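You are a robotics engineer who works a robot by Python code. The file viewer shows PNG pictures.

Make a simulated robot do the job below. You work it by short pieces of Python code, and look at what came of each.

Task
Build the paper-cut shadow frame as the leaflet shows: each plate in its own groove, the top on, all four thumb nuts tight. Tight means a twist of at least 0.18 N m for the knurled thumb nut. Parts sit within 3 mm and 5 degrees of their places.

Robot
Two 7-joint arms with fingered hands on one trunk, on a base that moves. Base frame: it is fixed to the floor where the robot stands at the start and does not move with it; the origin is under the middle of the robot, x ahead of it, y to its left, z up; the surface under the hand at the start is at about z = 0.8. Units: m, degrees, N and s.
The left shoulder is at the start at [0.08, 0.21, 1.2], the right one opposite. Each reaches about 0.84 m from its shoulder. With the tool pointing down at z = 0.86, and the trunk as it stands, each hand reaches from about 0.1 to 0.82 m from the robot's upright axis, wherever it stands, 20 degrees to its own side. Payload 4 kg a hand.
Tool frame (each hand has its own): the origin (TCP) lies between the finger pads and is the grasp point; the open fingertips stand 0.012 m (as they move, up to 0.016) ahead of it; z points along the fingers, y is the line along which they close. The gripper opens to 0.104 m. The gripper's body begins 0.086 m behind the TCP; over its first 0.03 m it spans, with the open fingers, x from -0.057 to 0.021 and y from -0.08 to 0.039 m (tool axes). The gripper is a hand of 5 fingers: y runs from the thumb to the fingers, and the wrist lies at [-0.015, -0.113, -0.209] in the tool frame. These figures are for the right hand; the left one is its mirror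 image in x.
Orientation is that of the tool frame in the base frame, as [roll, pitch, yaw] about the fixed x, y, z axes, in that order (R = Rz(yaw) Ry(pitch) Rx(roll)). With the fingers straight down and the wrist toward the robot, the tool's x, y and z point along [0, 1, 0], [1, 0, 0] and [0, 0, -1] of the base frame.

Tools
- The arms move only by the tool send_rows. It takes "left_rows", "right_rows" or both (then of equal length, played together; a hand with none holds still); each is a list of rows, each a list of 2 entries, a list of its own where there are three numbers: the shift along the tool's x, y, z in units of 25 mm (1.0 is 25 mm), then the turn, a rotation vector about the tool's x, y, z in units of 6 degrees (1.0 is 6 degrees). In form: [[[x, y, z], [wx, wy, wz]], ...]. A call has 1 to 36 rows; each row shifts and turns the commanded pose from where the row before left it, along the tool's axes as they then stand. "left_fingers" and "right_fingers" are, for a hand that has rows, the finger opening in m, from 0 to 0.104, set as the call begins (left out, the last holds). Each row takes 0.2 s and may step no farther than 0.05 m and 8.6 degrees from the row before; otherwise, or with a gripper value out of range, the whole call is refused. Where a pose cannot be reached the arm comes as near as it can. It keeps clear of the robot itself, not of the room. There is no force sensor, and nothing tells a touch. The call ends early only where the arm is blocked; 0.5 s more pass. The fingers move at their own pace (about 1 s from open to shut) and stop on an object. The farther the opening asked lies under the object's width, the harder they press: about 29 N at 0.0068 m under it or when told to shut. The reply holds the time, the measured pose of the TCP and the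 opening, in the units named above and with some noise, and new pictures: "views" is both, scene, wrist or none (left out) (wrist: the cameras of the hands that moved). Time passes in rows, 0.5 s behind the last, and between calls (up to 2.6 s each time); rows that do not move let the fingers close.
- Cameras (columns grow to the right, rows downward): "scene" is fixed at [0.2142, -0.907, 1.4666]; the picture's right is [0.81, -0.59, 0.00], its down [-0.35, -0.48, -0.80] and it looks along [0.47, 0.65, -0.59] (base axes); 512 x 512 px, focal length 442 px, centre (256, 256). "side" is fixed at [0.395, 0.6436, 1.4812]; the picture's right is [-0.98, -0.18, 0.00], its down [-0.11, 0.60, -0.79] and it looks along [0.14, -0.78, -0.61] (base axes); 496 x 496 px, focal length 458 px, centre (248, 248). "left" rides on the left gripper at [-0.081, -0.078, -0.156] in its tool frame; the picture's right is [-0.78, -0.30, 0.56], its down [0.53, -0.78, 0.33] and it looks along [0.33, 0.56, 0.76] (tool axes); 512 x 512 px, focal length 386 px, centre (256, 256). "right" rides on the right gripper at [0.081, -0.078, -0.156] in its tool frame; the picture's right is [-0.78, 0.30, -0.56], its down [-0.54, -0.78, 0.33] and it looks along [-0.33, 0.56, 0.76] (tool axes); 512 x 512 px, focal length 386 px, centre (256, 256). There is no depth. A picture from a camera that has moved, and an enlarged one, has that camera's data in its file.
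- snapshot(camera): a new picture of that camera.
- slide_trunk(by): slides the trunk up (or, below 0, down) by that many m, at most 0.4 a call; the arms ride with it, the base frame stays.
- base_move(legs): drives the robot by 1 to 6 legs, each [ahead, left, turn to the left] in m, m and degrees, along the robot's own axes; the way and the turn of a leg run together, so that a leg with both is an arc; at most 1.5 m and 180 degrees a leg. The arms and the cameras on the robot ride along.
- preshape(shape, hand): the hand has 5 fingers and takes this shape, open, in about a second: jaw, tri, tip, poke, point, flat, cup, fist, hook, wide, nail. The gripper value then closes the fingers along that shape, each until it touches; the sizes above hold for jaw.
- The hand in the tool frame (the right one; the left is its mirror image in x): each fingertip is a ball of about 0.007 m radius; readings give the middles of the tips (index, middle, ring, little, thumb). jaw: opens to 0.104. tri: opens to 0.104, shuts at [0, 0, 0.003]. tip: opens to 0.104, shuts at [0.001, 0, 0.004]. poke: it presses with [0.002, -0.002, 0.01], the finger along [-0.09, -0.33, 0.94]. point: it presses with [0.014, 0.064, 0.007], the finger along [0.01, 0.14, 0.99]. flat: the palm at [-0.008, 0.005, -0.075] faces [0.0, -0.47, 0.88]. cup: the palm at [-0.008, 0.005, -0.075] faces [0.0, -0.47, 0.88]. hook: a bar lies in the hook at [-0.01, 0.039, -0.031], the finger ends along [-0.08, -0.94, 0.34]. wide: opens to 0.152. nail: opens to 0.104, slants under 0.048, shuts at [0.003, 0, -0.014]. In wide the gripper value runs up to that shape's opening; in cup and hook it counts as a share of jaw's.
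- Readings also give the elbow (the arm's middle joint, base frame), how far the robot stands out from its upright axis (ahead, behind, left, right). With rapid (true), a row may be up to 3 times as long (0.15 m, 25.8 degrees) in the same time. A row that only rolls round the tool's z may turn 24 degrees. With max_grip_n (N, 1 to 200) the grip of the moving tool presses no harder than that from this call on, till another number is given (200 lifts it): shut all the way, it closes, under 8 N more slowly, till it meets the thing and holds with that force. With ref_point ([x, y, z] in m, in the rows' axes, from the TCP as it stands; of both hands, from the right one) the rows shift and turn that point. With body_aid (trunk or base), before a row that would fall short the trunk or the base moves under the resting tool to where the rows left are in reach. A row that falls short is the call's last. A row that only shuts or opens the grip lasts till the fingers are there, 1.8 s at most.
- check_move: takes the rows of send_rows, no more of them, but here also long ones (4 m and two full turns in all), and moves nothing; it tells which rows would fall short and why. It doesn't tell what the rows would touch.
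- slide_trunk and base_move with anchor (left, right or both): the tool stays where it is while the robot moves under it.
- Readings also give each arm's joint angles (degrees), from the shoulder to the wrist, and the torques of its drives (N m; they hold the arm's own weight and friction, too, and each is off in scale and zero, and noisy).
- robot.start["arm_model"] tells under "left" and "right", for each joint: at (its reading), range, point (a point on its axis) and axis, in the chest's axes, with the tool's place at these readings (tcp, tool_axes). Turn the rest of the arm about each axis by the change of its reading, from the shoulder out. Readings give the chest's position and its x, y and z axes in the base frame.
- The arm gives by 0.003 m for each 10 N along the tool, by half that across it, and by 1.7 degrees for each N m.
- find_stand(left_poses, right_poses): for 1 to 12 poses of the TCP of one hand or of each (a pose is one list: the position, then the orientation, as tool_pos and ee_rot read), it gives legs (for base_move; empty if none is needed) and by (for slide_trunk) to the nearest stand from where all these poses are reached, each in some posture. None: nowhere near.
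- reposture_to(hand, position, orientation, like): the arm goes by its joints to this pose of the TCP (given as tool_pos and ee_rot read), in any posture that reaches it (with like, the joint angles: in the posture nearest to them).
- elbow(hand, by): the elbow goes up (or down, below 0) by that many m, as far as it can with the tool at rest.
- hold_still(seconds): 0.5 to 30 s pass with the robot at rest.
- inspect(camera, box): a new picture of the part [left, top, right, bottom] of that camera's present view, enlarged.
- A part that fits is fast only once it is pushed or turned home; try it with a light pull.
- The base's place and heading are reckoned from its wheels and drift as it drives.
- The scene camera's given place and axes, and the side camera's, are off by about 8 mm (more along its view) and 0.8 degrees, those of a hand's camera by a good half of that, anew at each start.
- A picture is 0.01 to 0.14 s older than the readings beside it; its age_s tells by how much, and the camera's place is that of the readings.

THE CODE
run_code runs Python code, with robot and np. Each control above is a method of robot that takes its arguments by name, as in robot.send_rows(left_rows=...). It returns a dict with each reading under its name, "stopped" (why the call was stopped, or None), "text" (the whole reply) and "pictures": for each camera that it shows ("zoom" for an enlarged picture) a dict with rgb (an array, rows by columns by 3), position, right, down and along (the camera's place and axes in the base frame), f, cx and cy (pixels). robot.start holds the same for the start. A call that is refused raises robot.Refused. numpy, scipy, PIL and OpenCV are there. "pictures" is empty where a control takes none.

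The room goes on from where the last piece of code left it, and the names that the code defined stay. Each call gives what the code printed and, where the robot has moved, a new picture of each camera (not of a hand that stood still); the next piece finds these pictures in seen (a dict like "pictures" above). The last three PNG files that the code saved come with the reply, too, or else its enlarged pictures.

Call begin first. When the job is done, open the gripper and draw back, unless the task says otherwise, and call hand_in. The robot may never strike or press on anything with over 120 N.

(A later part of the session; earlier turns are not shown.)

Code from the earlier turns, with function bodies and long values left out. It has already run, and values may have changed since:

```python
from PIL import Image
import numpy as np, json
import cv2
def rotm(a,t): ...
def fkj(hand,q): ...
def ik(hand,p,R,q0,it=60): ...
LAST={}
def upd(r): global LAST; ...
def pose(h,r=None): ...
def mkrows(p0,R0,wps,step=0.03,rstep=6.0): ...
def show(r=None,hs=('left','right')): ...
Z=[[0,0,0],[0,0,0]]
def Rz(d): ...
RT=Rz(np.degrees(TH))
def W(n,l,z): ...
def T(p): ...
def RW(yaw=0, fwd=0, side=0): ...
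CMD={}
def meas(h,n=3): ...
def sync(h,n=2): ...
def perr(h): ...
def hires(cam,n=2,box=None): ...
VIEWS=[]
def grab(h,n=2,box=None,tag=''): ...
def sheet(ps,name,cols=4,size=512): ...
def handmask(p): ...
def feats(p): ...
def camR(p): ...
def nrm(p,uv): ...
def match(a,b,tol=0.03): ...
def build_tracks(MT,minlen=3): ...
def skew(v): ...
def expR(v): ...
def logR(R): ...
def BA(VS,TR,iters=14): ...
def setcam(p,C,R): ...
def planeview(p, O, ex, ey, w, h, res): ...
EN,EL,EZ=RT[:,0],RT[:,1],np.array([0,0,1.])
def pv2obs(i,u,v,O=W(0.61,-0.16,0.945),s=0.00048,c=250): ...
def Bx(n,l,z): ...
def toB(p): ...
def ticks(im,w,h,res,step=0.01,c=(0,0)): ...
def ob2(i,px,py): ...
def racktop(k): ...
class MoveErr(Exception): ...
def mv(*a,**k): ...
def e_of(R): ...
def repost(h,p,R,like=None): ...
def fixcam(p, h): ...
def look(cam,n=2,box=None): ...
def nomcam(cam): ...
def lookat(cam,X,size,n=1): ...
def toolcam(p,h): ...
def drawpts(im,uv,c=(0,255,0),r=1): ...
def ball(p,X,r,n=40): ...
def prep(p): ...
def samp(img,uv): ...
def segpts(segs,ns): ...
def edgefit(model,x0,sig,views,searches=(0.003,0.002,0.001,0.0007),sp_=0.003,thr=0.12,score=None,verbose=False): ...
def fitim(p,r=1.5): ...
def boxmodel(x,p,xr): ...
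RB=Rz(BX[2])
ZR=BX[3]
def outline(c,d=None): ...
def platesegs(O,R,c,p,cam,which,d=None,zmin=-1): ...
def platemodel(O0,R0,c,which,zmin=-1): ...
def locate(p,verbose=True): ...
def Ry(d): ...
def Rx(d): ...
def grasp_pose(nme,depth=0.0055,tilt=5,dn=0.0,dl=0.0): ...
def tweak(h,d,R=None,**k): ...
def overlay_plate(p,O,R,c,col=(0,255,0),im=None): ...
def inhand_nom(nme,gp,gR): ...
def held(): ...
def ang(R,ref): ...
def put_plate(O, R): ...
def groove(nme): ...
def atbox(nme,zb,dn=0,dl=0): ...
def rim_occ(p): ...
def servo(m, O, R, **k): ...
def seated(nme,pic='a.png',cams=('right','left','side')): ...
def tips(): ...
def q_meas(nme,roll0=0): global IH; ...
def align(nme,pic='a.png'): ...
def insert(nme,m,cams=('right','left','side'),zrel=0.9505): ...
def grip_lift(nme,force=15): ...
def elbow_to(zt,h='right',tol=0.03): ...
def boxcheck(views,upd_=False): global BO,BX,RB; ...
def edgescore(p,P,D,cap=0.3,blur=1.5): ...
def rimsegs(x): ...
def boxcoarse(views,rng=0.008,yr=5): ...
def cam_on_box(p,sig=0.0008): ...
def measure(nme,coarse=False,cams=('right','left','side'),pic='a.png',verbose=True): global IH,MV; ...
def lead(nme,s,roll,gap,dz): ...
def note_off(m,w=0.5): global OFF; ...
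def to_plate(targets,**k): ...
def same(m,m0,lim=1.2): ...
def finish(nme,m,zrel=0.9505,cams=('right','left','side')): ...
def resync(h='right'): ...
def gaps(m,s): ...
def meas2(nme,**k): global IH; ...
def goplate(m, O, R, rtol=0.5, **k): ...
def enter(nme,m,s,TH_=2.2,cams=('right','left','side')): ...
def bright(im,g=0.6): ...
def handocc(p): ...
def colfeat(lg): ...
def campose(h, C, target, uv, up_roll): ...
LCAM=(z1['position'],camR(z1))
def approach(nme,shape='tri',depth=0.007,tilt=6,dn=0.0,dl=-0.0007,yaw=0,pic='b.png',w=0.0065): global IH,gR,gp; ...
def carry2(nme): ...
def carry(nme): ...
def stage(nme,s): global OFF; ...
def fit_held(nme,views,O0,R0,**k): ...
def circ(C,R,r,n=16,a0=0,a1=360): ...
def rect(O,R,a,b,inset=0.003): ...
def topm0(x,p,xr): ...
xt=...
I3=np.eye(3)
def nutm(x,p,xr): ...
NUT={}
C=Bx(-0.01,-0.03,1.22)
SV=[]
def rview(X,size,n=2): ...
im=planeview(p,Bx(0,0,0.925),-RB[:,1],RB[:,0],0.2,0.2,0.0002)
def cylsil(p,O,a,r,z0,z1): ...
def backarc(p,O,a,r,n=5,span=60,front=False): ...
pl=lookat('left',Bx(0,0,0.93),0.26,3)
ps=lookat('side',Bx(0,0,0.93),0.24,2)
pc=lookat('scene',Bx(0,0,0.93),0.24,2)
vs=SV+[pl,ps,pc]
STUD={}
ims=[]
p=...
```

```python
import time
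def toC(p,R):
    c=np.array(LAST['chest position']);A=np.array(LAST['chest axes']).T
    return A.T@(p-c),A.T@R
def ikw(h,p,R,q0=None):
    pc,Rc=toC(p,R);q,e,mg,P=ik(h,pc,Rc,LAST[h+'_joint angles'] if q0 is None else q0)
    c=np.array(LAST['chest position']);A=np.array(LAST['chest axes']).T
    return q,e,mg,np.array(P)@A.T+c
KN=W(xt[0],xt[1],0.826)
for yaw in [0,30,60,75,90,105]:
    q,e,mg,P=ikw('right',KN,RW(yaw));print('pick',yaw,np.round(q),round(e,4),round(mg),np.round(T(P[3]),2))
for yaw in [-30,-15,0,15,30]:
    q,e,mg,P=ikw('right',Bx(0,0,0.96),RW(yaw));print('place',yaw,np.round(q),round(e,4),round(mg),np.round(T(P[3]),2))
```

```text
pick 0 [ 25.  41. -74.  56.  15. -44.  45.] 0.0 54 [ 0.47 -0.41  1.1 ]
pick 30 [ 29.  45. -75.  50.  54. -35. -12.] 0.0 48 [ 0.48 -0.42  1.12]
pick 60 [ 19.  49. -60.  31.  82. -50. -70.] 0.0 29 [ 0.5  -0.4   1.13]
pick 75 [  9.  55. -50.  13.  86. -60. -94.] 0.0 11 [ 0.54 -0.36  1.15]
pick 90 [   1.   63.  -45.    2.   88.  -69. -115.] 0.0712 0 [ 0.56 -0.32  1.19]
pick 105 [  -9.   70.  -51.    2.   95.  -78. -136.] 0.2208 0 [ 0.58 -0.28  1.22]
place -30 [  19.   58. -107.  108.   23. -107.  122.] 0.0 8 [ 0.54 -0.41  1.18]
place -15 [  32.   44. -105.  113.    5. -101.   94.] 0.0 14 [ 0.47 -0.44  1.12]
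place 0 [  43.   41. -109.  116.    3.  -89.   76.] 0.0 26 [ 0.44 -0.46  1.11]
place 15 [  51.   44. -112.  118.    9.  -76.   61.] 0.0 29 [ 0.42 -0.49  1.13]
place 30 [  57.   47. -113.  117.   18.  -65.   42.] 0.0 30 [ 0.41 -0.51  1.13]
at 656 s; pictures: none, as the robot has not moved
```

```python
for yaw in [-70,-60,-50,-40,-30]:
    q,e,mg,P=ikw('right',KN,RW(yaw),[25,41,-74,56,15,-44,45]);print('pick',yaw,np.round(q),round(e,4),round(mg),np.round(T(P[3]),2),np.round(T(P[5]),2))
    for X in [KN+EZ*0.18,Bx(0,0,0.96),Bx(0,0,1.01)]:
        y2=yaw if X[0]>0.7 else yaw+95
        q,e,mg,P=ikw('right',X,RW(y2),[57,47,-113,117,18,-65,42]);print('    then',y2,np.round(q),round(e,4),round(mg),np.round(T(P[3]),2),np.round(T(P[5]),2))
for yaw in [50,55,60,65]:
    q,e,mg,P=ikw('right',KN,RW(yaw));print('pick',yaw,np.round(q),round(e,4),round(mg),np.round(T(P[3]),2),np.round(T(P[5]),2))
    for X in [KN+EZ*0.18,Bx(0,0,0.96),Bx(0,0,1.01)]:
        y2=yaw if X[0]>0.7 else yaw-85
        q,e,mg,P=ikw('right',X,RW(y2));print('    then',y2,np.round(q),round(e,4),round(mg),np.round(T(P[3]),2),np.round(T(P[5]),2))
```

```text
pick -70 [-14.  52. -41.  18.  -4. -75. 110.] 0.0 16 [ 0.53 -0.26  1.14] [ 0.77 -0.13  1.04]
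    then -70 [  -3.   56.  -42.   53.   -3. -106.   97.] 0.0 9 [ 0.54 -0.31  1.15] [ 0.77 -0.13  1.22]
    then 25 [  58.   41. -112.  118.   13.  -70.   44.] 0.0 29 [ 0.39 -0.49  1.11] [ 0.5  -0.22  1.17]
    then 25 [  51.   47. -102.  123.   21.  -78.   46.] 0.0 24 [ 0.43 -0.49  1.13] [ 0.5  -0.22  1.22]
pick -60 [ -9.  47. -43.  30.  -7. -74. 102.] 0.0 28 [ 0.51 -0.29  1.12] [ 0.76 -0.14  1.04]
    then -60 [   4.   56.  -52.   60.    4. -103.   93.] 0.0 12 [ 0.54 -0.34  1.15] [ 0.76 -0.14  1.22]
    then 35 [  61.   43. -111.  117.   22.  -64.   30.] 0.0 30 [ 0.39 -0.5   1.12] [ 0.52 -0.23  1.17]
    then 35 [  54.   49. -102.  122.   29.  -71.   34.] 0.0 25 [ 0.42 -0.51  1.14] [ 0.52 -0.23  1.22]
pick -50 [ -3.  43. -46.  38.  -8. -71.  93.] 0.0 36 [ 0.5  -0.31  1.11] [ 0.74 -0.15  1.04]
    then -50 [ 10.  56. -60.  66.   9. -99.  88.] 0.0 16 [ 0.54 -0.37  1.16] [ 0.74 -0.15  1.22]
    then 45 [  62.   44. -108.  115.   32.  -60.   15.] 0.0 32 [ 0.38 -0.5   1.12] [ 0.53 -0.25  1.17]
    then 45 [  56.   50. -100.  120.   39.  -67.   20.] 0.0 27 [ 0.41 -0.51  1.15] [ 0.53 -0.25  1.22]
pick -40 [  2.  40. -51.  44.  -7. -67.  85.] 0.0 42 [ 0.49 -0.33  1.1 ] [ 0.73 -0.17  1.04]
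    then -40 [ 15.  56. -66.  71.  13. -94.  82.] 0.0 21 [ 0.53 -0.39  1.16] [ 0.73 -0.17  1.22]
    then 55 [  62.   45. -105.  112.   43.  -59.   -0.] 0.0 35 [ 0.39 -0.51  1.13] [ 0.55 -0.26  1.17]
    then 55 [ 57.  52. -98. 118.  49. -64.   6.] 0.0 29 [ 0.42 -0.52  1.15] [ 0.55 -0.26  1.22]
pick -30 [  8.  38. -55.  49.  -6. -62.  75.] 0.0 47 [ 0.47 -0.35  1.09] [ 0.72 -0.19  1.04]
    then -30 [ 20.  56. -70.  75.  16. -88.  74.] 0.0 27 [ 0.53 -0.41  1.16] [ 0.72 -0.19  1.22]
    then 65 [  60.   46. -102.  109.   54.  -59.  -15.] 0.0 38 [ 0.39 -0.51  1.13] [ 0.57 -0.26  1.17]
    then 65 [ 56.  54. -96. 114.  59. -63.  -8.] 0.0 33 [ 0.42 -0.52  1.16] [ 0.57 -0.26  1.22]
pick 50 [ 24.  47. -67.  39.  77. -43. -53.] 0.0 37 [ 0.49 -0.41  1.13] [ 0.77 -0.33  1.04]
    then 50 [ 35.  61. -72.  67.  73. -60. -28.] 0.0 55 [ 0.5  -0.47  1.19] [ 0.77 -0.33  1.22]
    then -35 [  15.   62. -108.  106.   30. -108.  130.] 0.0 7 [ 0.55 -0.4   1.2 ] [ 0.5  -0.1   1.17]
    then -35 [  10.   81. -111.  111.   50. -103.  141.] 0.0 12 [ 0.59 -0.38  1.3 ] [ 0.5  -0.1   1.22]
pick 55 [ 22.  48. -63.  36.  80. -46. -62.] 0.0 34 [ 0.5  -0.4   1.13] [ 0.77 -0.33  1.04]
    then 55 [ 34.  62. -71.  64.  77. -62. -35.] 0.0 53 [ 0.51 -0.47  1.19] [ 0.77 -0.33  1.22]
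    then -30 [  19.   58. -107.  108.   23. -107.  122.] 0.0 8 [ 0.54 -0.41  1.18] [ 0.49 -0.11  1.17]
    then -30 [  12.   80. -110.  113.   46. -102.  135.] 0.0 13 [ 0.59 -0.39  1.29] [ 0.49 -0.11  1.22]
pick 60 [ 19.  49. -60.  31.  82. -50. -70.] 0.0 29 [ 0.5  -0.4   1.13] [ 0.78 -0.33  1.04]
    then 60 [ 33.  62. -69.  61.  80. -64. -42.] 0.0 51 [ 0.51 -0.46  1.19] [ 0.78 -0.33  1.22]
    then -25 [  23.   53. -106.  110.   16. -106.  113.] 0.0 9 [ 0.52 -0.42  1.16] [ 0.49 -0.12  1.17]
    then -25 [  15.   78. -110.  115.   42. -101.  130.] 0.0 14 [ 0.58 -0.4   1.28] [ 0.49 -0.12  1.22]
pick 65 [ 16.  51. -57.  26.  84. -53. -78.] 0.0 24 [ 0.51 -0.39  1.14] [ 0.79 -0.34  1.04]
    then 65 [ 31.  63. -68.  58.  83. -67. -49.] 0.0 48 [ 0.52 -0.46  1.19] [ 0.79 -0.34  1.22]
    then -20 [  27.   48. -105.  111.   10. -104.  103.] 0.0 11 [ 0.49 -0.43  1.14] [ 0.49 -0.13  1.17]
    then -20 [  17.   76. -110.  116.   37. -100.  123.] 0.0 15 [ 0.58 -0.41  1.27] [ 0.49 -0.13  1.22]
at 656 s; pictures: none, as the robot has not moved
```

```python
RK=RW(-45)
mv('right',[(W(0.68,-0.24,1.06),RW(-10)),(W(0.80,-0.235,1.0),RK),(W(xt[0],xt[1],0.87),RK)],fingers=0.048,pad=2);show(hs=['right']);tips()
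p=look('right');locate(p);print(np.round(T(p['tool'][0]-CMD['right'][0])*1e3,1),np.round(np.degrees(T(logR(p['tool'][1]@RK.T))),2))
sheet([p,lookat('side',KN,0.25,1),lookat('scene',KN,0.25,1)],'a.png',3,660)
```

```text
right [0.7697, -0.3778, 0.8681] [-180.0, 0.2, 34.2] w 0.0477 q [10.9, 59.7, -94.3, 52.2, 28.6, -74.4, 104.6] el [0.4728, -0.4717, 1.1808]
w 0.0477 tips [0.0097, 0.0306, 0.0035] [-0.0087, 0.0316, 0.0025] [-0.0009, -0.0321, 0.003] (array([-0.5, -0.9, -1.9]), array([-0.14,  0.14, -0.2 ]))
locate right 18 / 44 [ 0.3 -0.1 -0.5] [ 0.   -0.03 -0.05]
[-1.  -0.8 -2. ] [-0.11  0.19 -0.14]
at 659 s; pictures: scene, right, side, a.png
```

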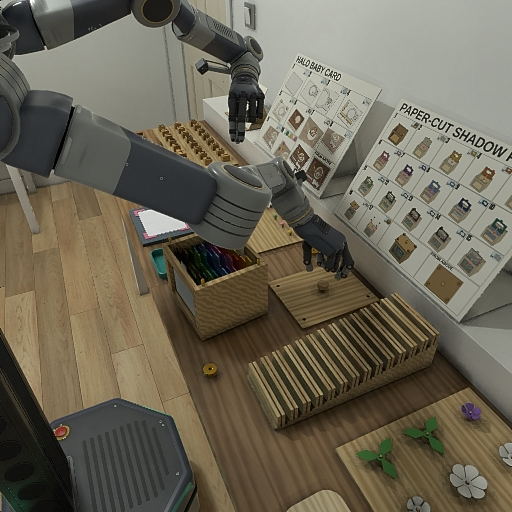

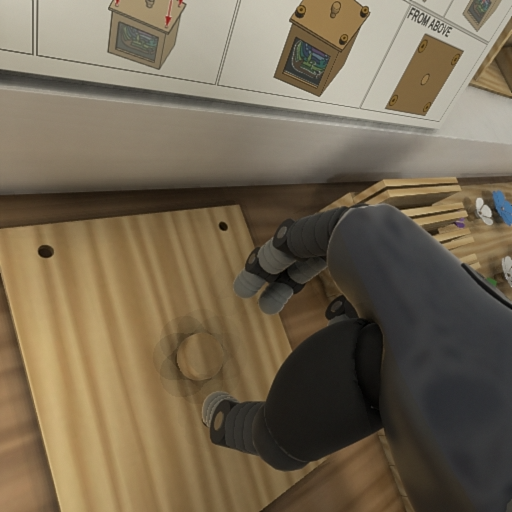

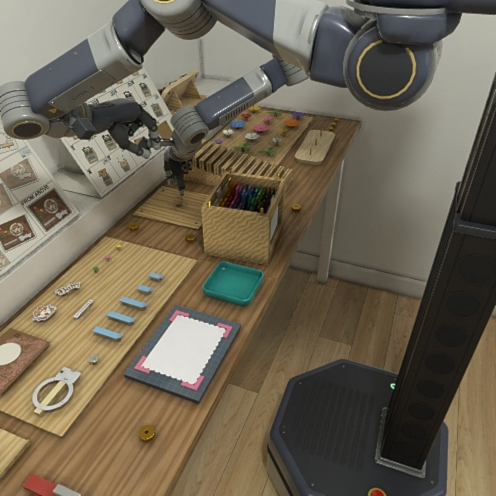

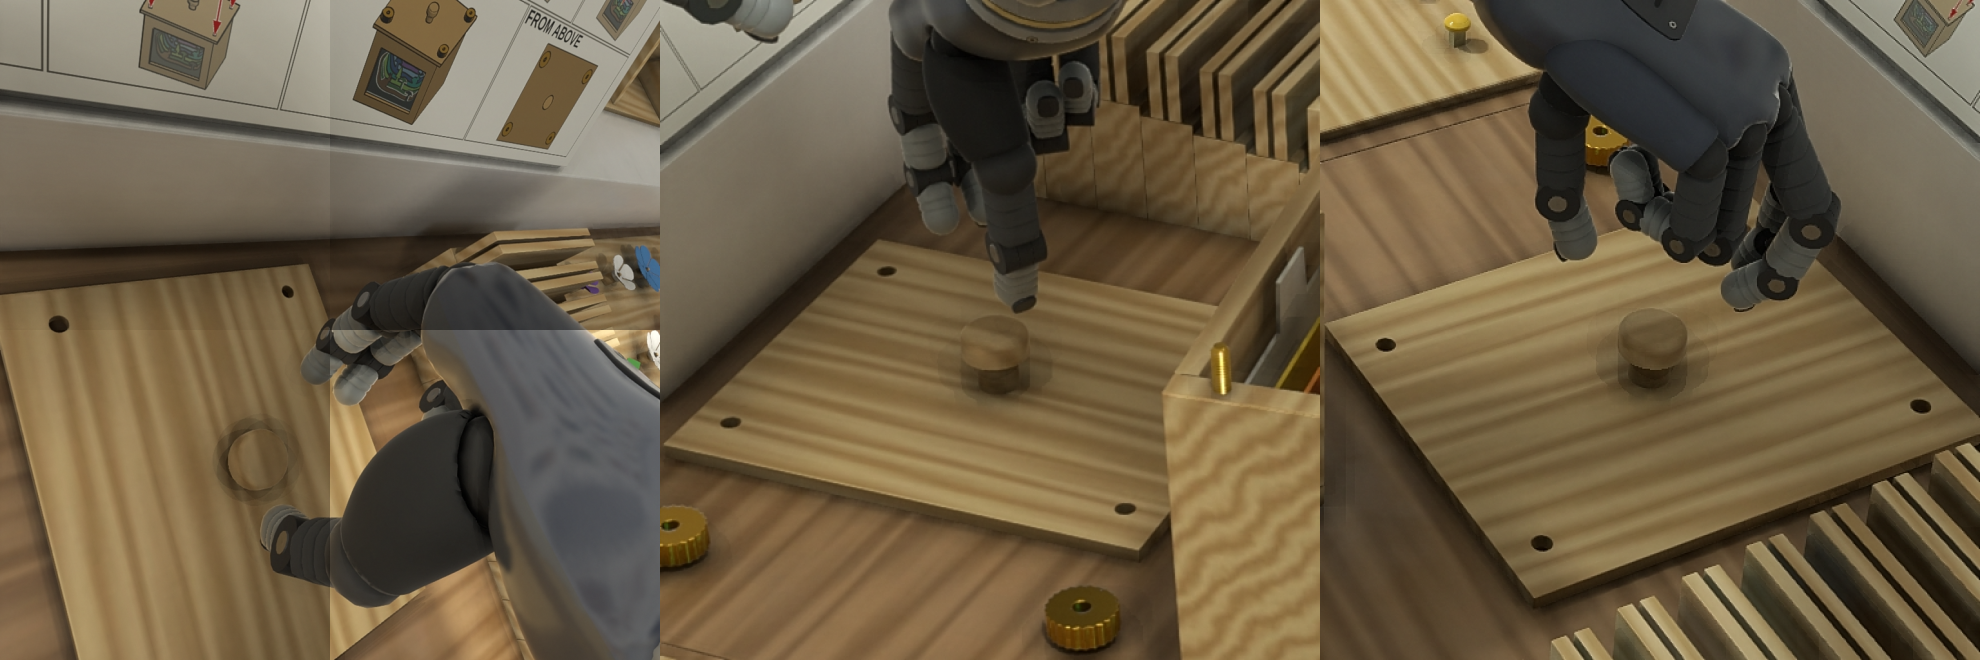

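```python
sync('right',2)
mv('right',[(W(xt[0],xt[1],0.845),RK,0.015),(W(xt[0],xt[1],0.8255),RK,0.006)],fingers=0.040,pad=2);tips()
sheet([lookat('right',KN,0.1,1),lookat('side',KN,0.1,1),lookat('scene',KN,0.1,1)],'a.png',3,660)
upd(robot.send_rows(right_rows=[Z]*5,right_fingers=0.0,max_grip_n=18));tips()
sheet([lookat('right',KN,0.1,1),lookat('side',KN,0.1,1),lookat('scene',KN,0.1,1)],'b.png',3,660)
```

```text
w 0.0397 tips [0.0087, 0.0263, 0.004] [-0.0094, 0.0273, 0.0029] [0.0005, -0.0282, 0.0036] (array([ 1.4, -1.4,  1.5]), array([-0.14,  0.14, -0.1 ]))
w 0.0176 tips [0.0087, 0.0141, 0.0038] [-0.0095, 0.0138, 0.0043] [-0.0001, -0.019, 0.0038] (array([ 1. , -1.3,  1.5]), array([-0.14,  0.14, -0.1 ]))
at 665 s; pictures: scene, right, side, a.png, b.png
```

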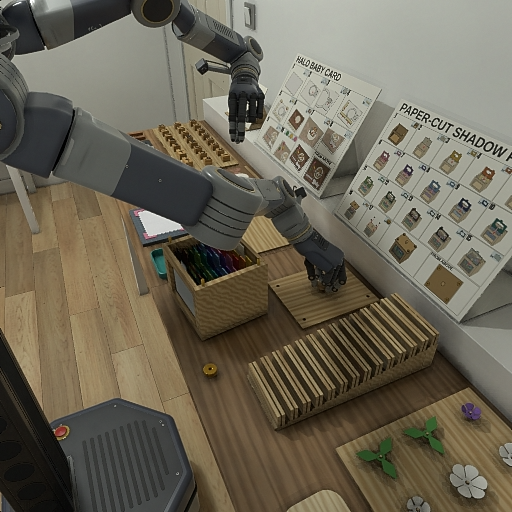

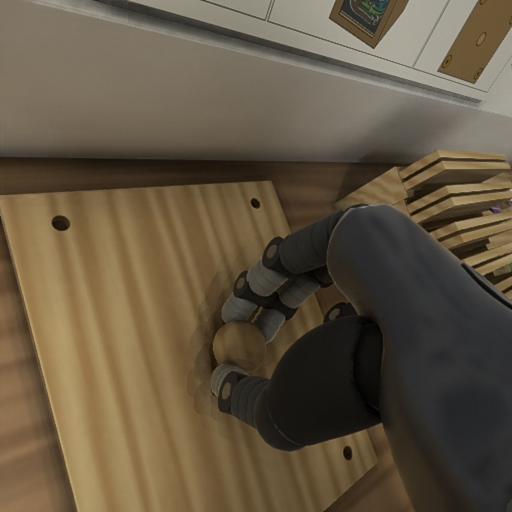

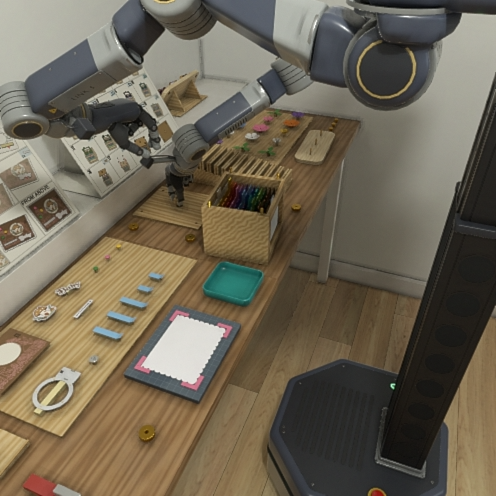

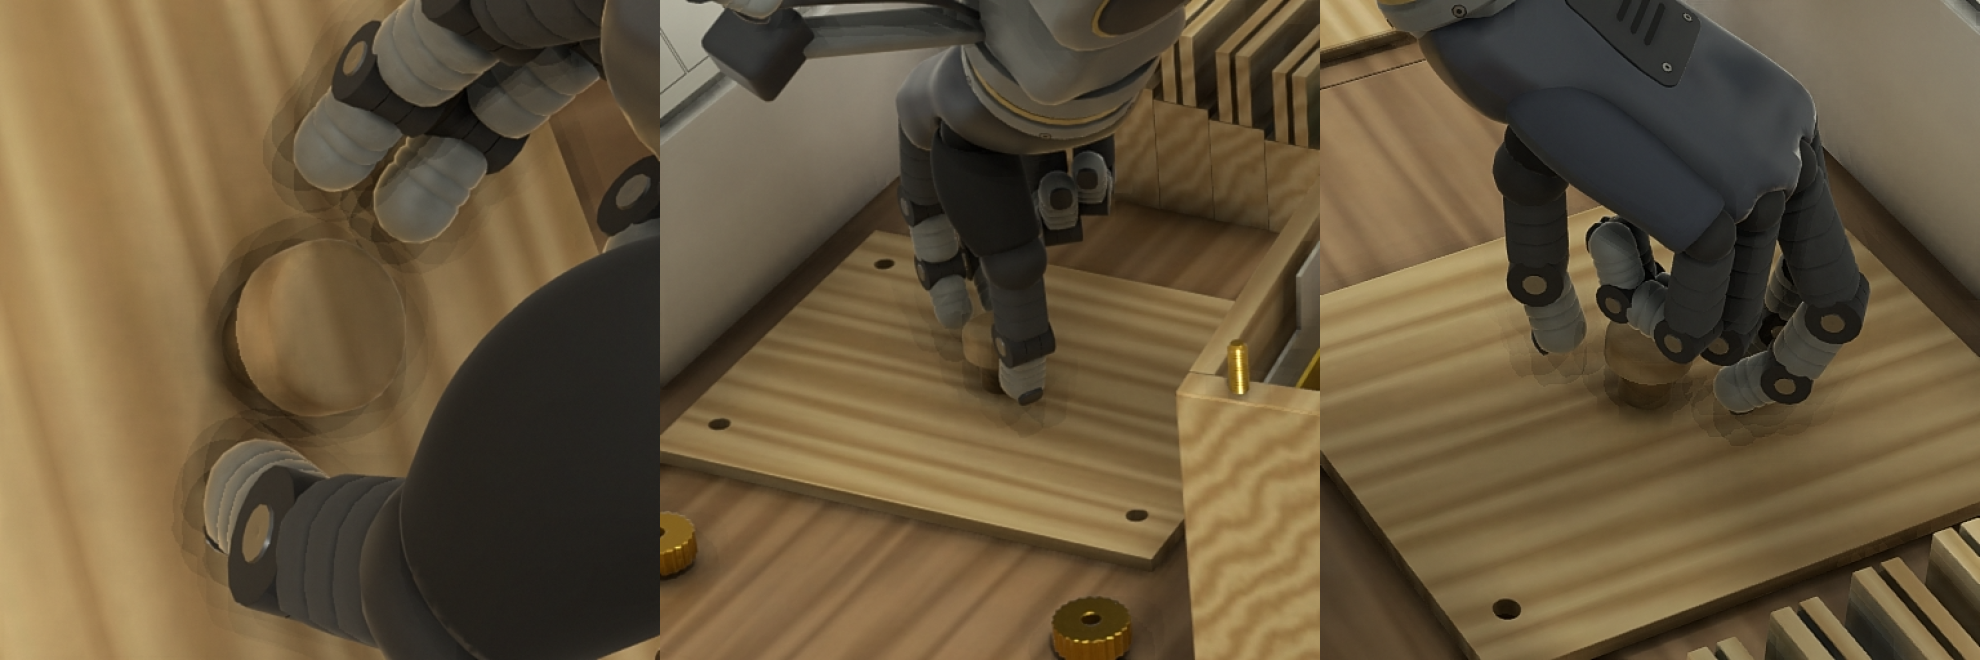

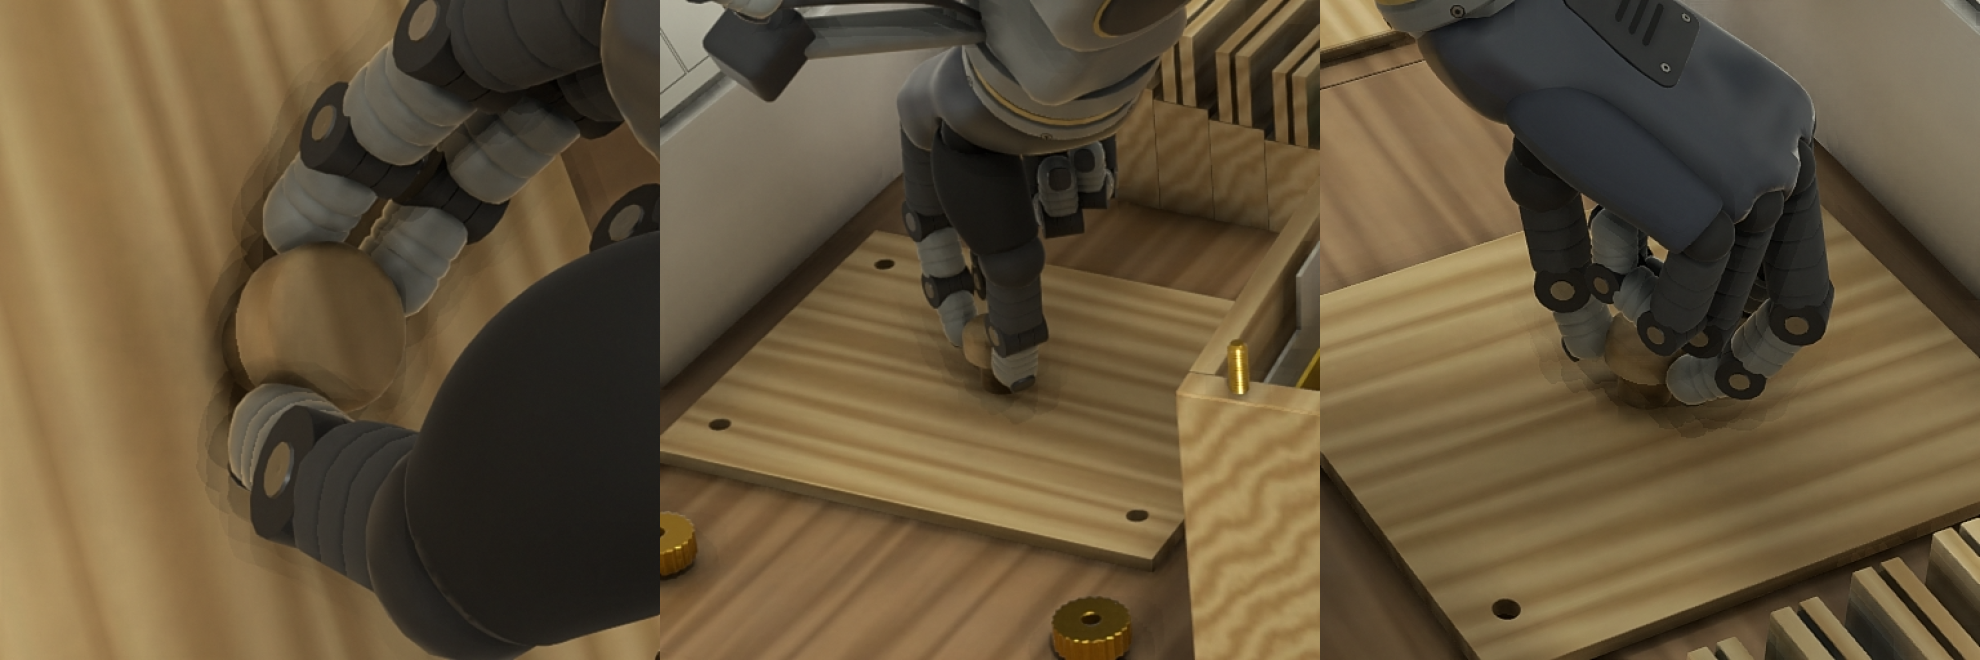

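```python
def topmodel(O0,R0):
    def f(x,p,xr):
        O=O0+x[:3];R=expR(np.radians(x[3:6]))@R0
        S=rect(O,R,0.0979,0.082)
        for s in(1,-1):
            for t in(1,-1): S+=circ(O+R@np.array([s*0.0819,t*0.0599,0]),R,0.0037,8)
        return S
    return f
def rmask(p):
    # hand mask of the right camera, fingers near 26 mm
    m=np.full(p['rgb'].shape[:2],255,np.uint8);s=p['f']/386.55
    P=np.array([[512,290],[440,235],[385,198],[335,203],[262,255],[218,300],[205,350],[205,400],[246,432],[270,452],[292,458],[383,440],[395,512],[512,512]],float)
    cv2.fillPoly(m,[((P-256)*s+[p['cx'],p['cy']]).astype(np.int32)],0);p['mask']=m;return p
def meastop(O0,R0,cams=('right','side','scene'),pic='a.png',srch=(0.004,0.002,0.001,0.0007),onbox=False):
    vs=[]
    for c in cams:
        if c=='right':
            p=look('right');locate(p,False);rmask(p)
        else:
            p=lookat(c,O0,0.3,2)
            if c=='left': setcam(p,*LCAM)
        vs.append(p)
    x,sd,info=edgefit(topmodel(O0,R0),[0]*6,[.003,.003,.003,2,2,2],vs,searches=srch)
    O=O0+x[:3];R=expR(np.radians(x[3:6]))@R0
    print('top d',np.round(T(x[:3])*1e3,1),'ang',np.round(T(x[3:]),2),info)
    if pic: sheet([fitim(p) for p in vs],pic,len(vs),660)
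    return dict(O=O,R=R,views=vs)
TO0=W(*xt[:3]);TR0=RT@Rz(xt[3])
tweak('right',EZ*0.016,step=0.006,pad=2);tips()
mt=meastop(TO0+EZ*0.016,TR0)
```

```text
w 0.0158 tips [0.0092, 0.0132, 0.0039] [-0.0077, 0.013, 0.0039] [0.0003, -0.0186, 0.0038] (array([ 0.5, -1.1,  1.9]), array([-0.14,  0.14, -0.2 ]))
top d [ 0.2 -0.6 -3.7] ang [0.75 0.37 0.85] [(94, 294), (213, 294), (239, 294)]
at 666 s; pictures: scene, right, side, a.png
```

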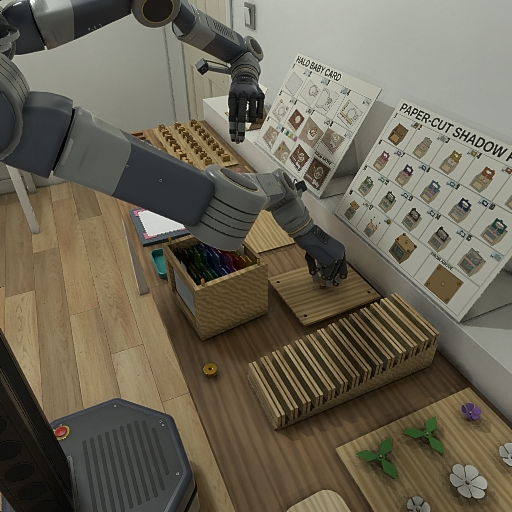

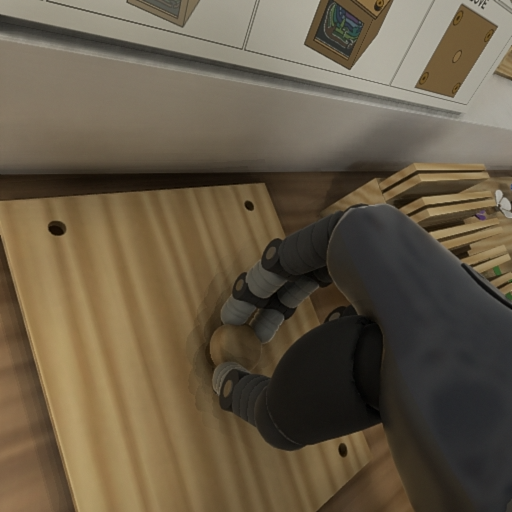

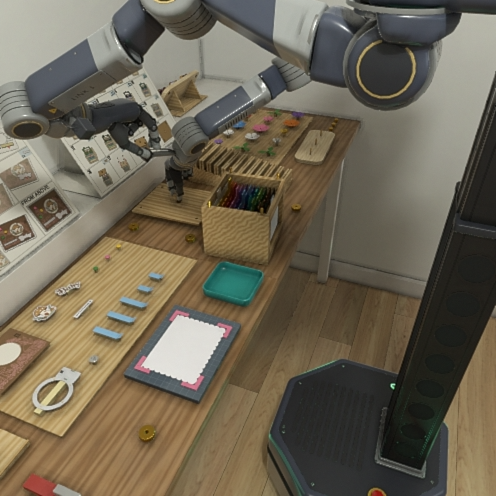

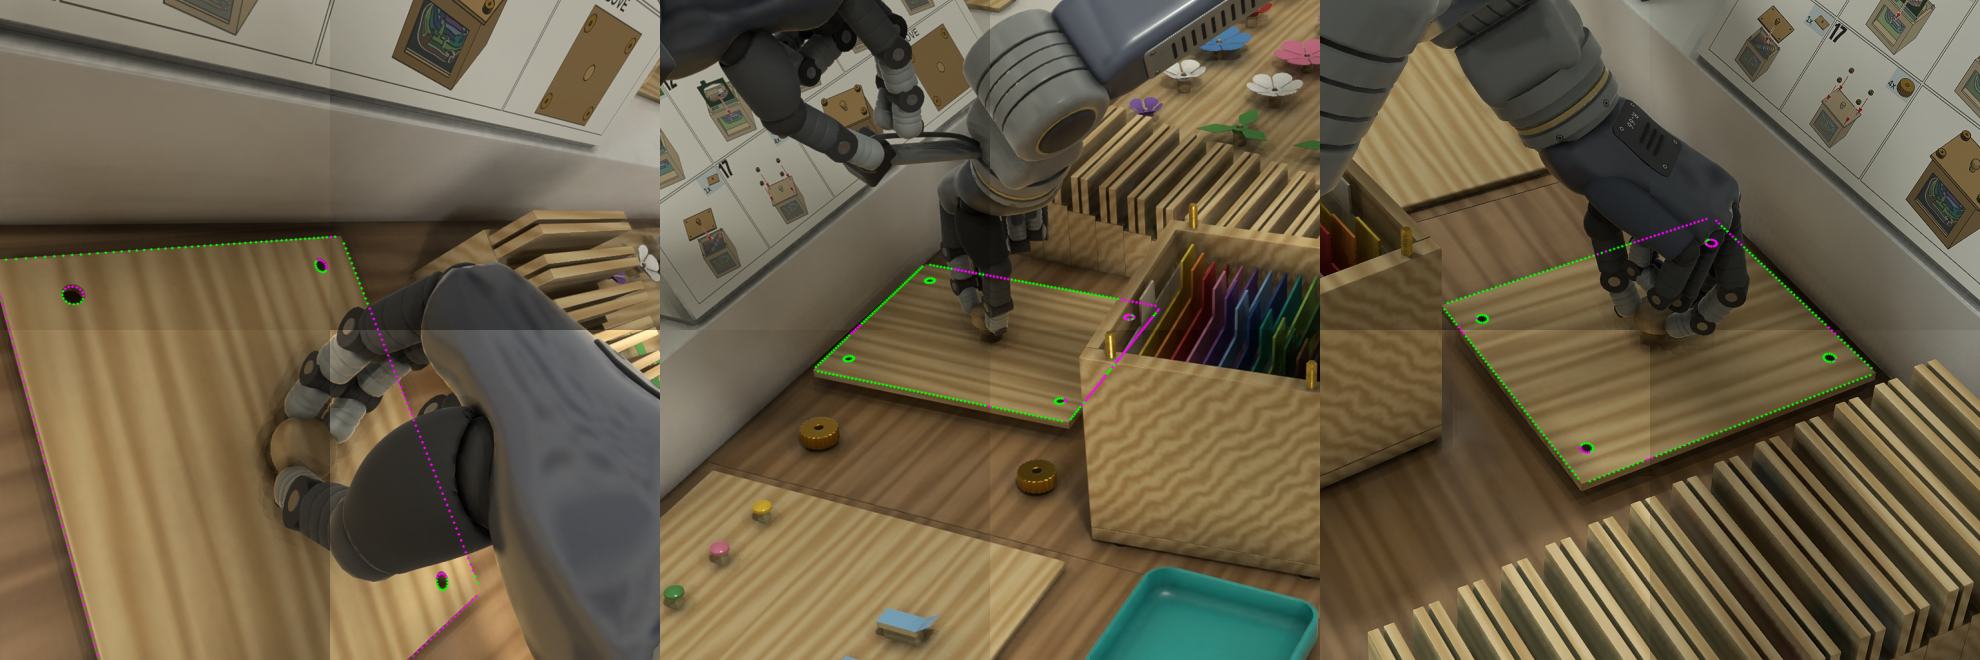

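```python
upd(robot.hold_still(seconds=2));tips()
mt=meastop(mt['O'],mt['R'],pic=None)
K=mt['O']+EZ*0.018
sheet([lookat('right',K,0.08,1),lookat('side',K,0.08,1),lookat('scene',K,0.08,1)],'a.png',3,660)
print(LAST['right_joint torques'])
```

```text
w 0.0157 tips [0.0092, 0.0132, 0.0039] [-0.0077, 0.013, 0.0039] [0.0003, -0.0186, 0.0038] (array([ 0.4, -0.9,  1.7]), array([-0.14,  0.14, -0.2 ]))
top d [-0.1  0.1 -0.2] ang [-0.   -0.02  0.11] [(92, 294), (206, 294), (234, 294)]
[-0.14, 14.98, 2.66, 2.15, -0.75, -0.21, -0.03]
at 668 s; pictures: scene, side, a.png
```

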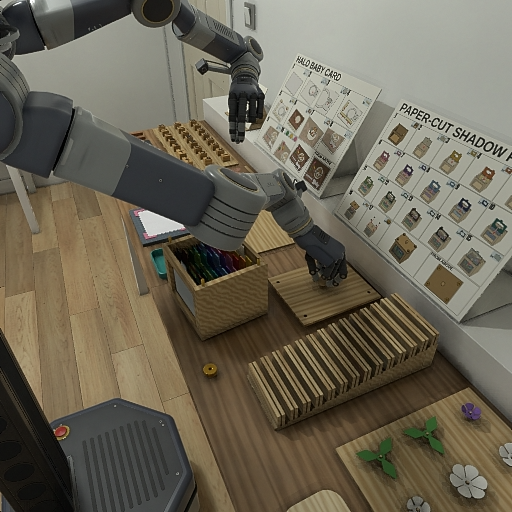

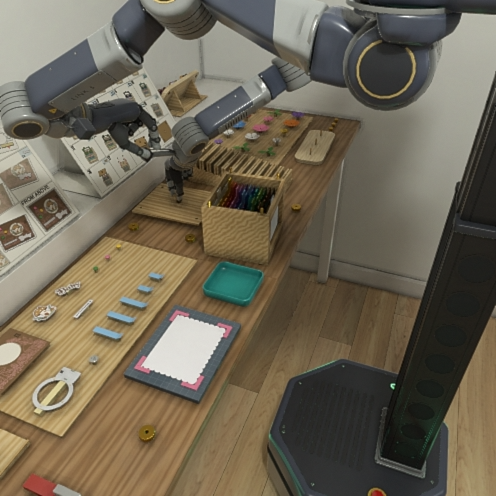

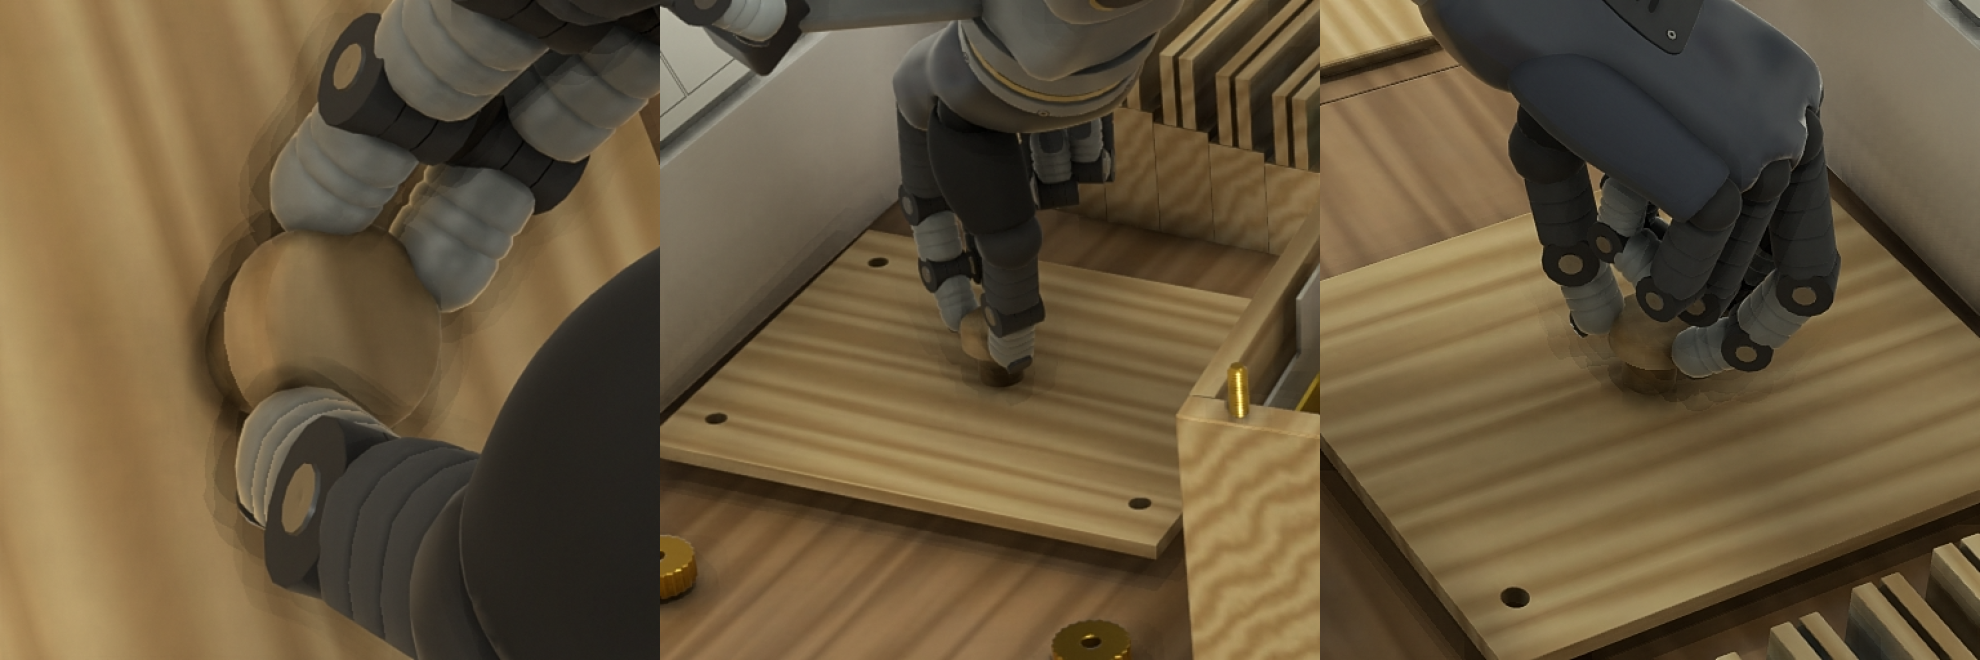

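```python
print(mt['O'])
tweak('right',-EZ*0.0118,step=0.004,pad=1)
upd(robot.send_rows(right_rows=[Z]*3,right_fingers=0.038));tips()
mt=meastop(TO0,TR0,pic=None)
sync('right',2)
mv('right',(np.r_[mt['O'][:2],0.8215]+RK[:,1]*0.0005,RK,0.004),pad=2);tips()
upd(robot.send_rows(right_rows=[Z]*8,right_fingers=0.0,max_grip_n=12));tips();print(pose('right')[0])
K=mt['O']+EZ*0.018
a=[lookat('right',K,0.08,1),lookat('side',K,0.08,1),lookat('scene',K,0.08,1)]
m1=meastop(mt['O'],mt['R'],pic=None)
tweak('right',EZ*0.012,step=0.004,pad=2);tips()
mt=meastop(m1['O']+EZ*0.012,m1['R'],pic=None)
K=mt['O']+EZ*0.018
sheet(a+[lookat('right',K,0.08,1),lookat('side',K,0.08,1),lookat('scene',K,0.08,1)],'a.png',3,600)
```

```text
[ 0.7704 -0.3775  0.8162]
w 0.038 tips [0.0091, 0.026, 0.0044] [-0.0084, 0.0259, 0.0038] [0.0005, -0.0274, 0.0034] (array([ 1.1, -1.8,  2.1]), array([-0.14,  0.14, -0.2 ]))
top d [ 0.6  0.  -0.2] ang [-0.07  0.11 -0.08] [(36, 294), (212, 294), (222, 294)]
w 0.038 tips [0.0091, 0.026, 0.0044] [-0.0084, 0.0259, 0.0038] [0.0005, -0.0274, 0.0034] (array([-1.2,  1.1, -0.3]), array([0.42, 0.  , 0.4 ]))
w 0.0166 tips [0.0083, 0.014, 0.0026] [-0.0091, 0.0119, 0.0037] [0.0003, -0.014, 0.0017] (array([-1.3,  1.1, -0.6]), array([0.35, 0.07, 0.4 ]))
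[ 0.7702 -0.3762  0.8209]
top d [ 2.4 -2.2  0.2] ang [-0.61 -0.07 -2.32] [(85, 294), (132, 294), (119, 294)]
w 0.015 tips [0.0083, 0.014, 0.0026] [-0.0091, 0.0119, 0.0037] [0.0, -0.0139, 0.0024] (array([-0.8, -0. , -1. ]), array([0.35, 0.07, 0.3 ]))
top d [ 0.2 -0.1  0.6] ang [ 0.49 -1.35  0.65] [(101, 294), (92, 294), (139, 294)]
at 676 s; pictures: scene, right, side, a.png
```

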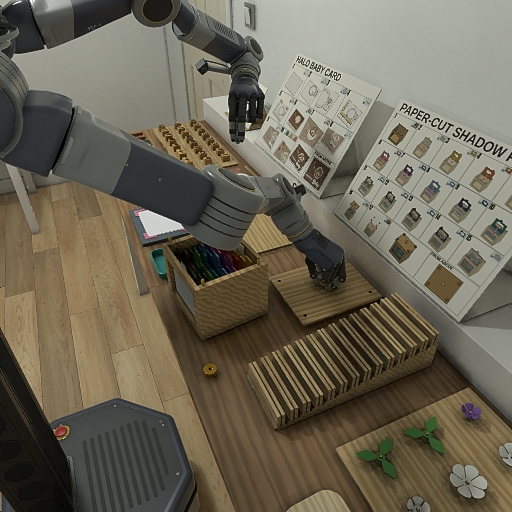

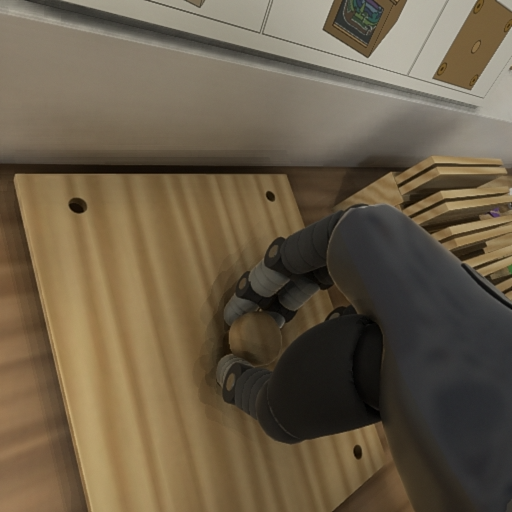

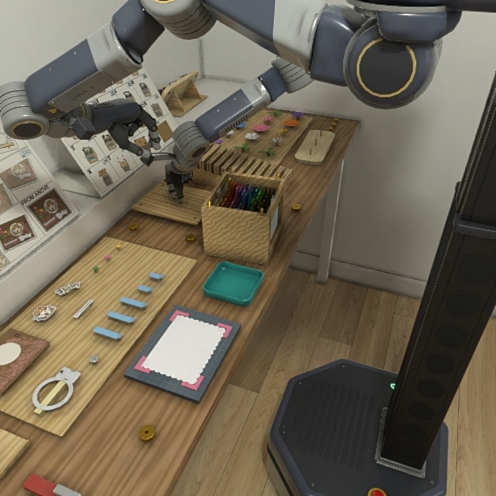

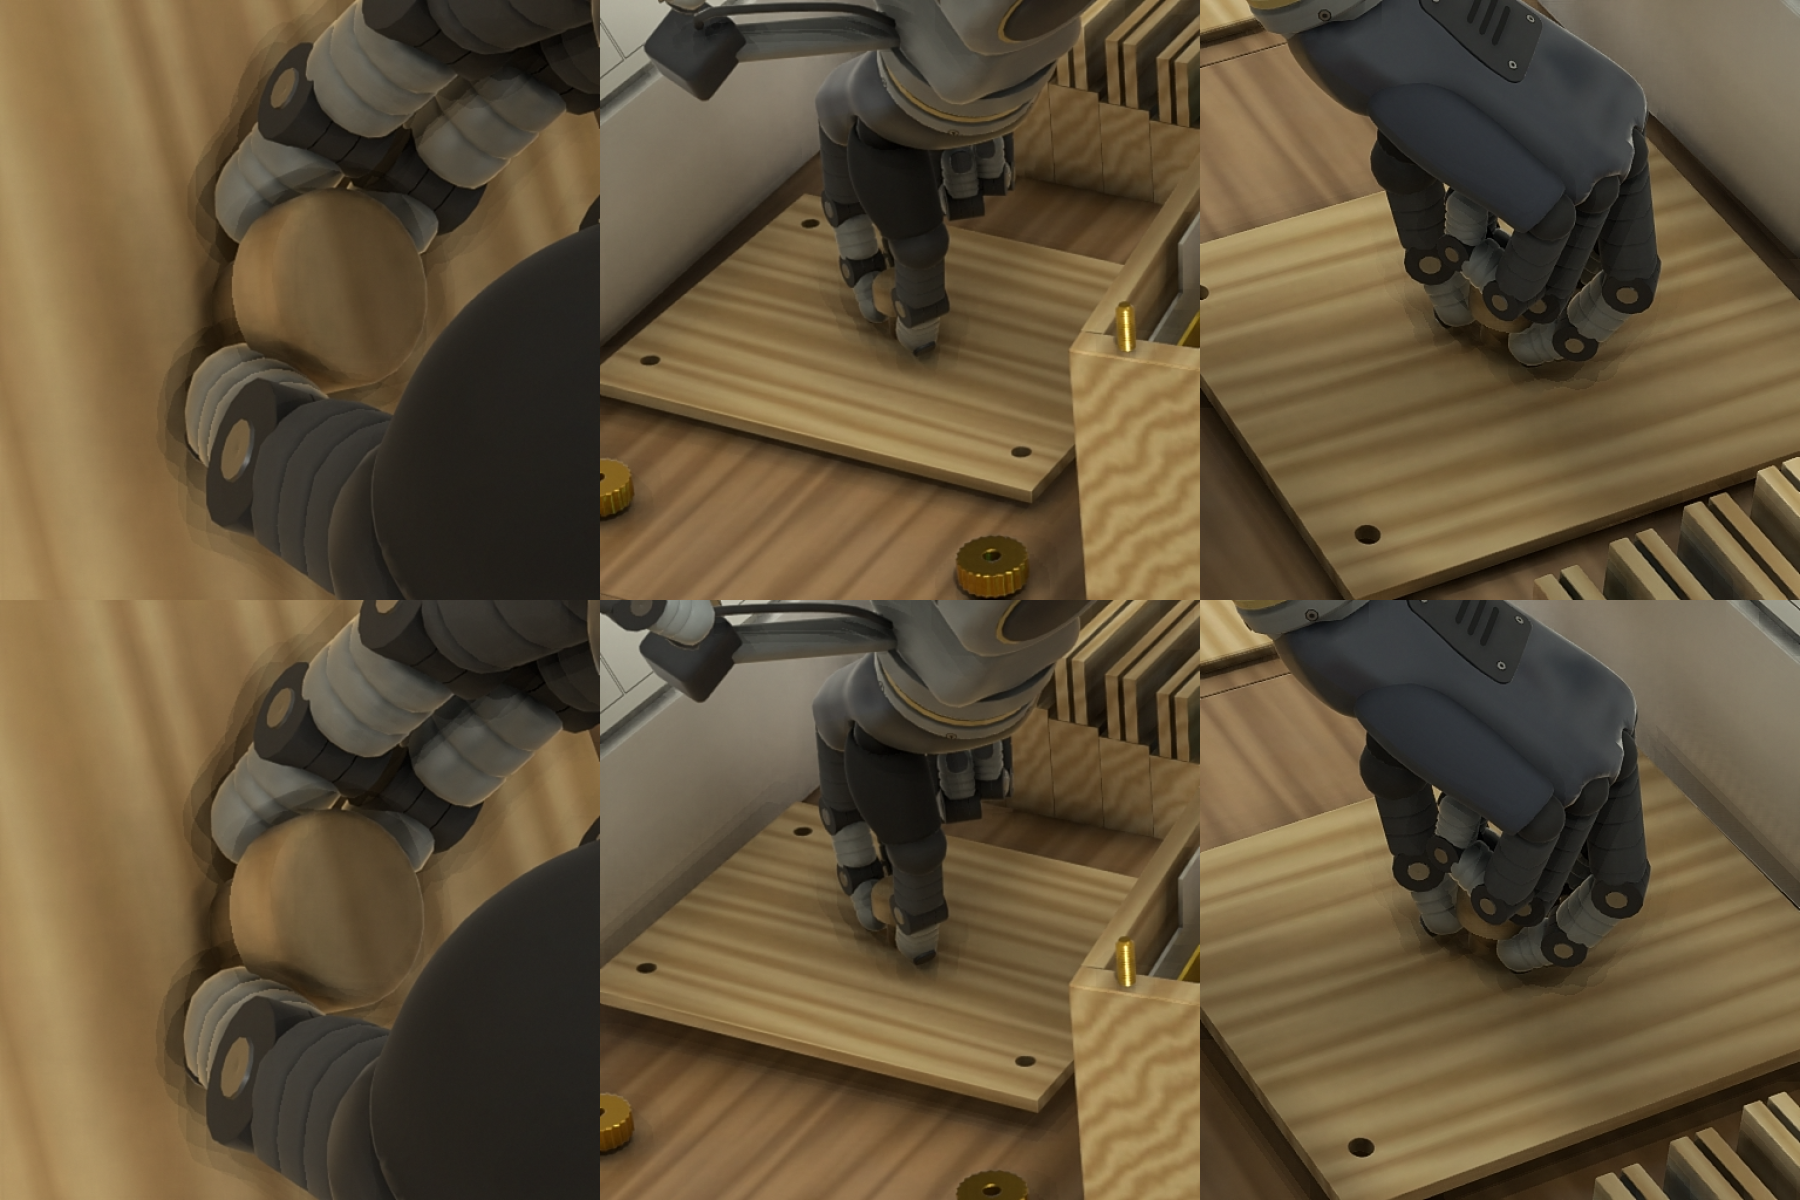

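```python
def fittop(vs,O0,R0,multi=True):
    best=None
    rng=np.random.default_rng(0)
    for k in range(8 if multi else 1):
        d=np.zeros(6) if k==0 else rng.normal(size=6)*[.002,.002,.003,2,2,2]
        O1=O0+d[:3];R1=expR(np.radians(d[3:]))@R0
        x,sd,info=edgefit(topmodel(O1,R1),[0]*6,[.004,.004,.004,3,3,3],vs,searches=(0.006,0.003,0.0015,0.001,0.0007))
        s=sum(i[0] for i in info)
        if best is None or s>best[0]: best=(s,O1+x[:3],expR(np.radians(x[3:6]))@R1)
    x,sd,info=edgefit(topmodel(best[1],best[2]),[0]*6,[.004,.004,.004,3,3,3],vs,searches=(0.001,0.0007))
    O=best[1]+x[:3];R=expR(np.radians(x[3:6]))@best[2]
    print('top d',np.round(T(O-O0)*1e3,1),'ang',np.round(np.degrees(T(logR(R@R0.T))),2),'normal',np.round(T(R[:,2]),4),info)
    return dict(O=O,R=R,views=vs)
mt=fittop(mt['views'],mt['O'],mt['R'])
sheet([fitim(p) for p in mt['views']],'a.png',3,660)
tp,tR=pose('right');print(np.round((mt['O']-tp)@tR*1e3,1),T(mt['O']))
```

```text
top d [-1.4 -0.1  2.2] ang [1.37 0.22 0.74] normal [-0.0187 -0.021   0.9996] [(104, 294), (205, 294), (227, 294)]
[-0.3  2.6 13.5] [ 0.8285 -0.2312  0.819 ]
at 676 s; pictures: a.png
```

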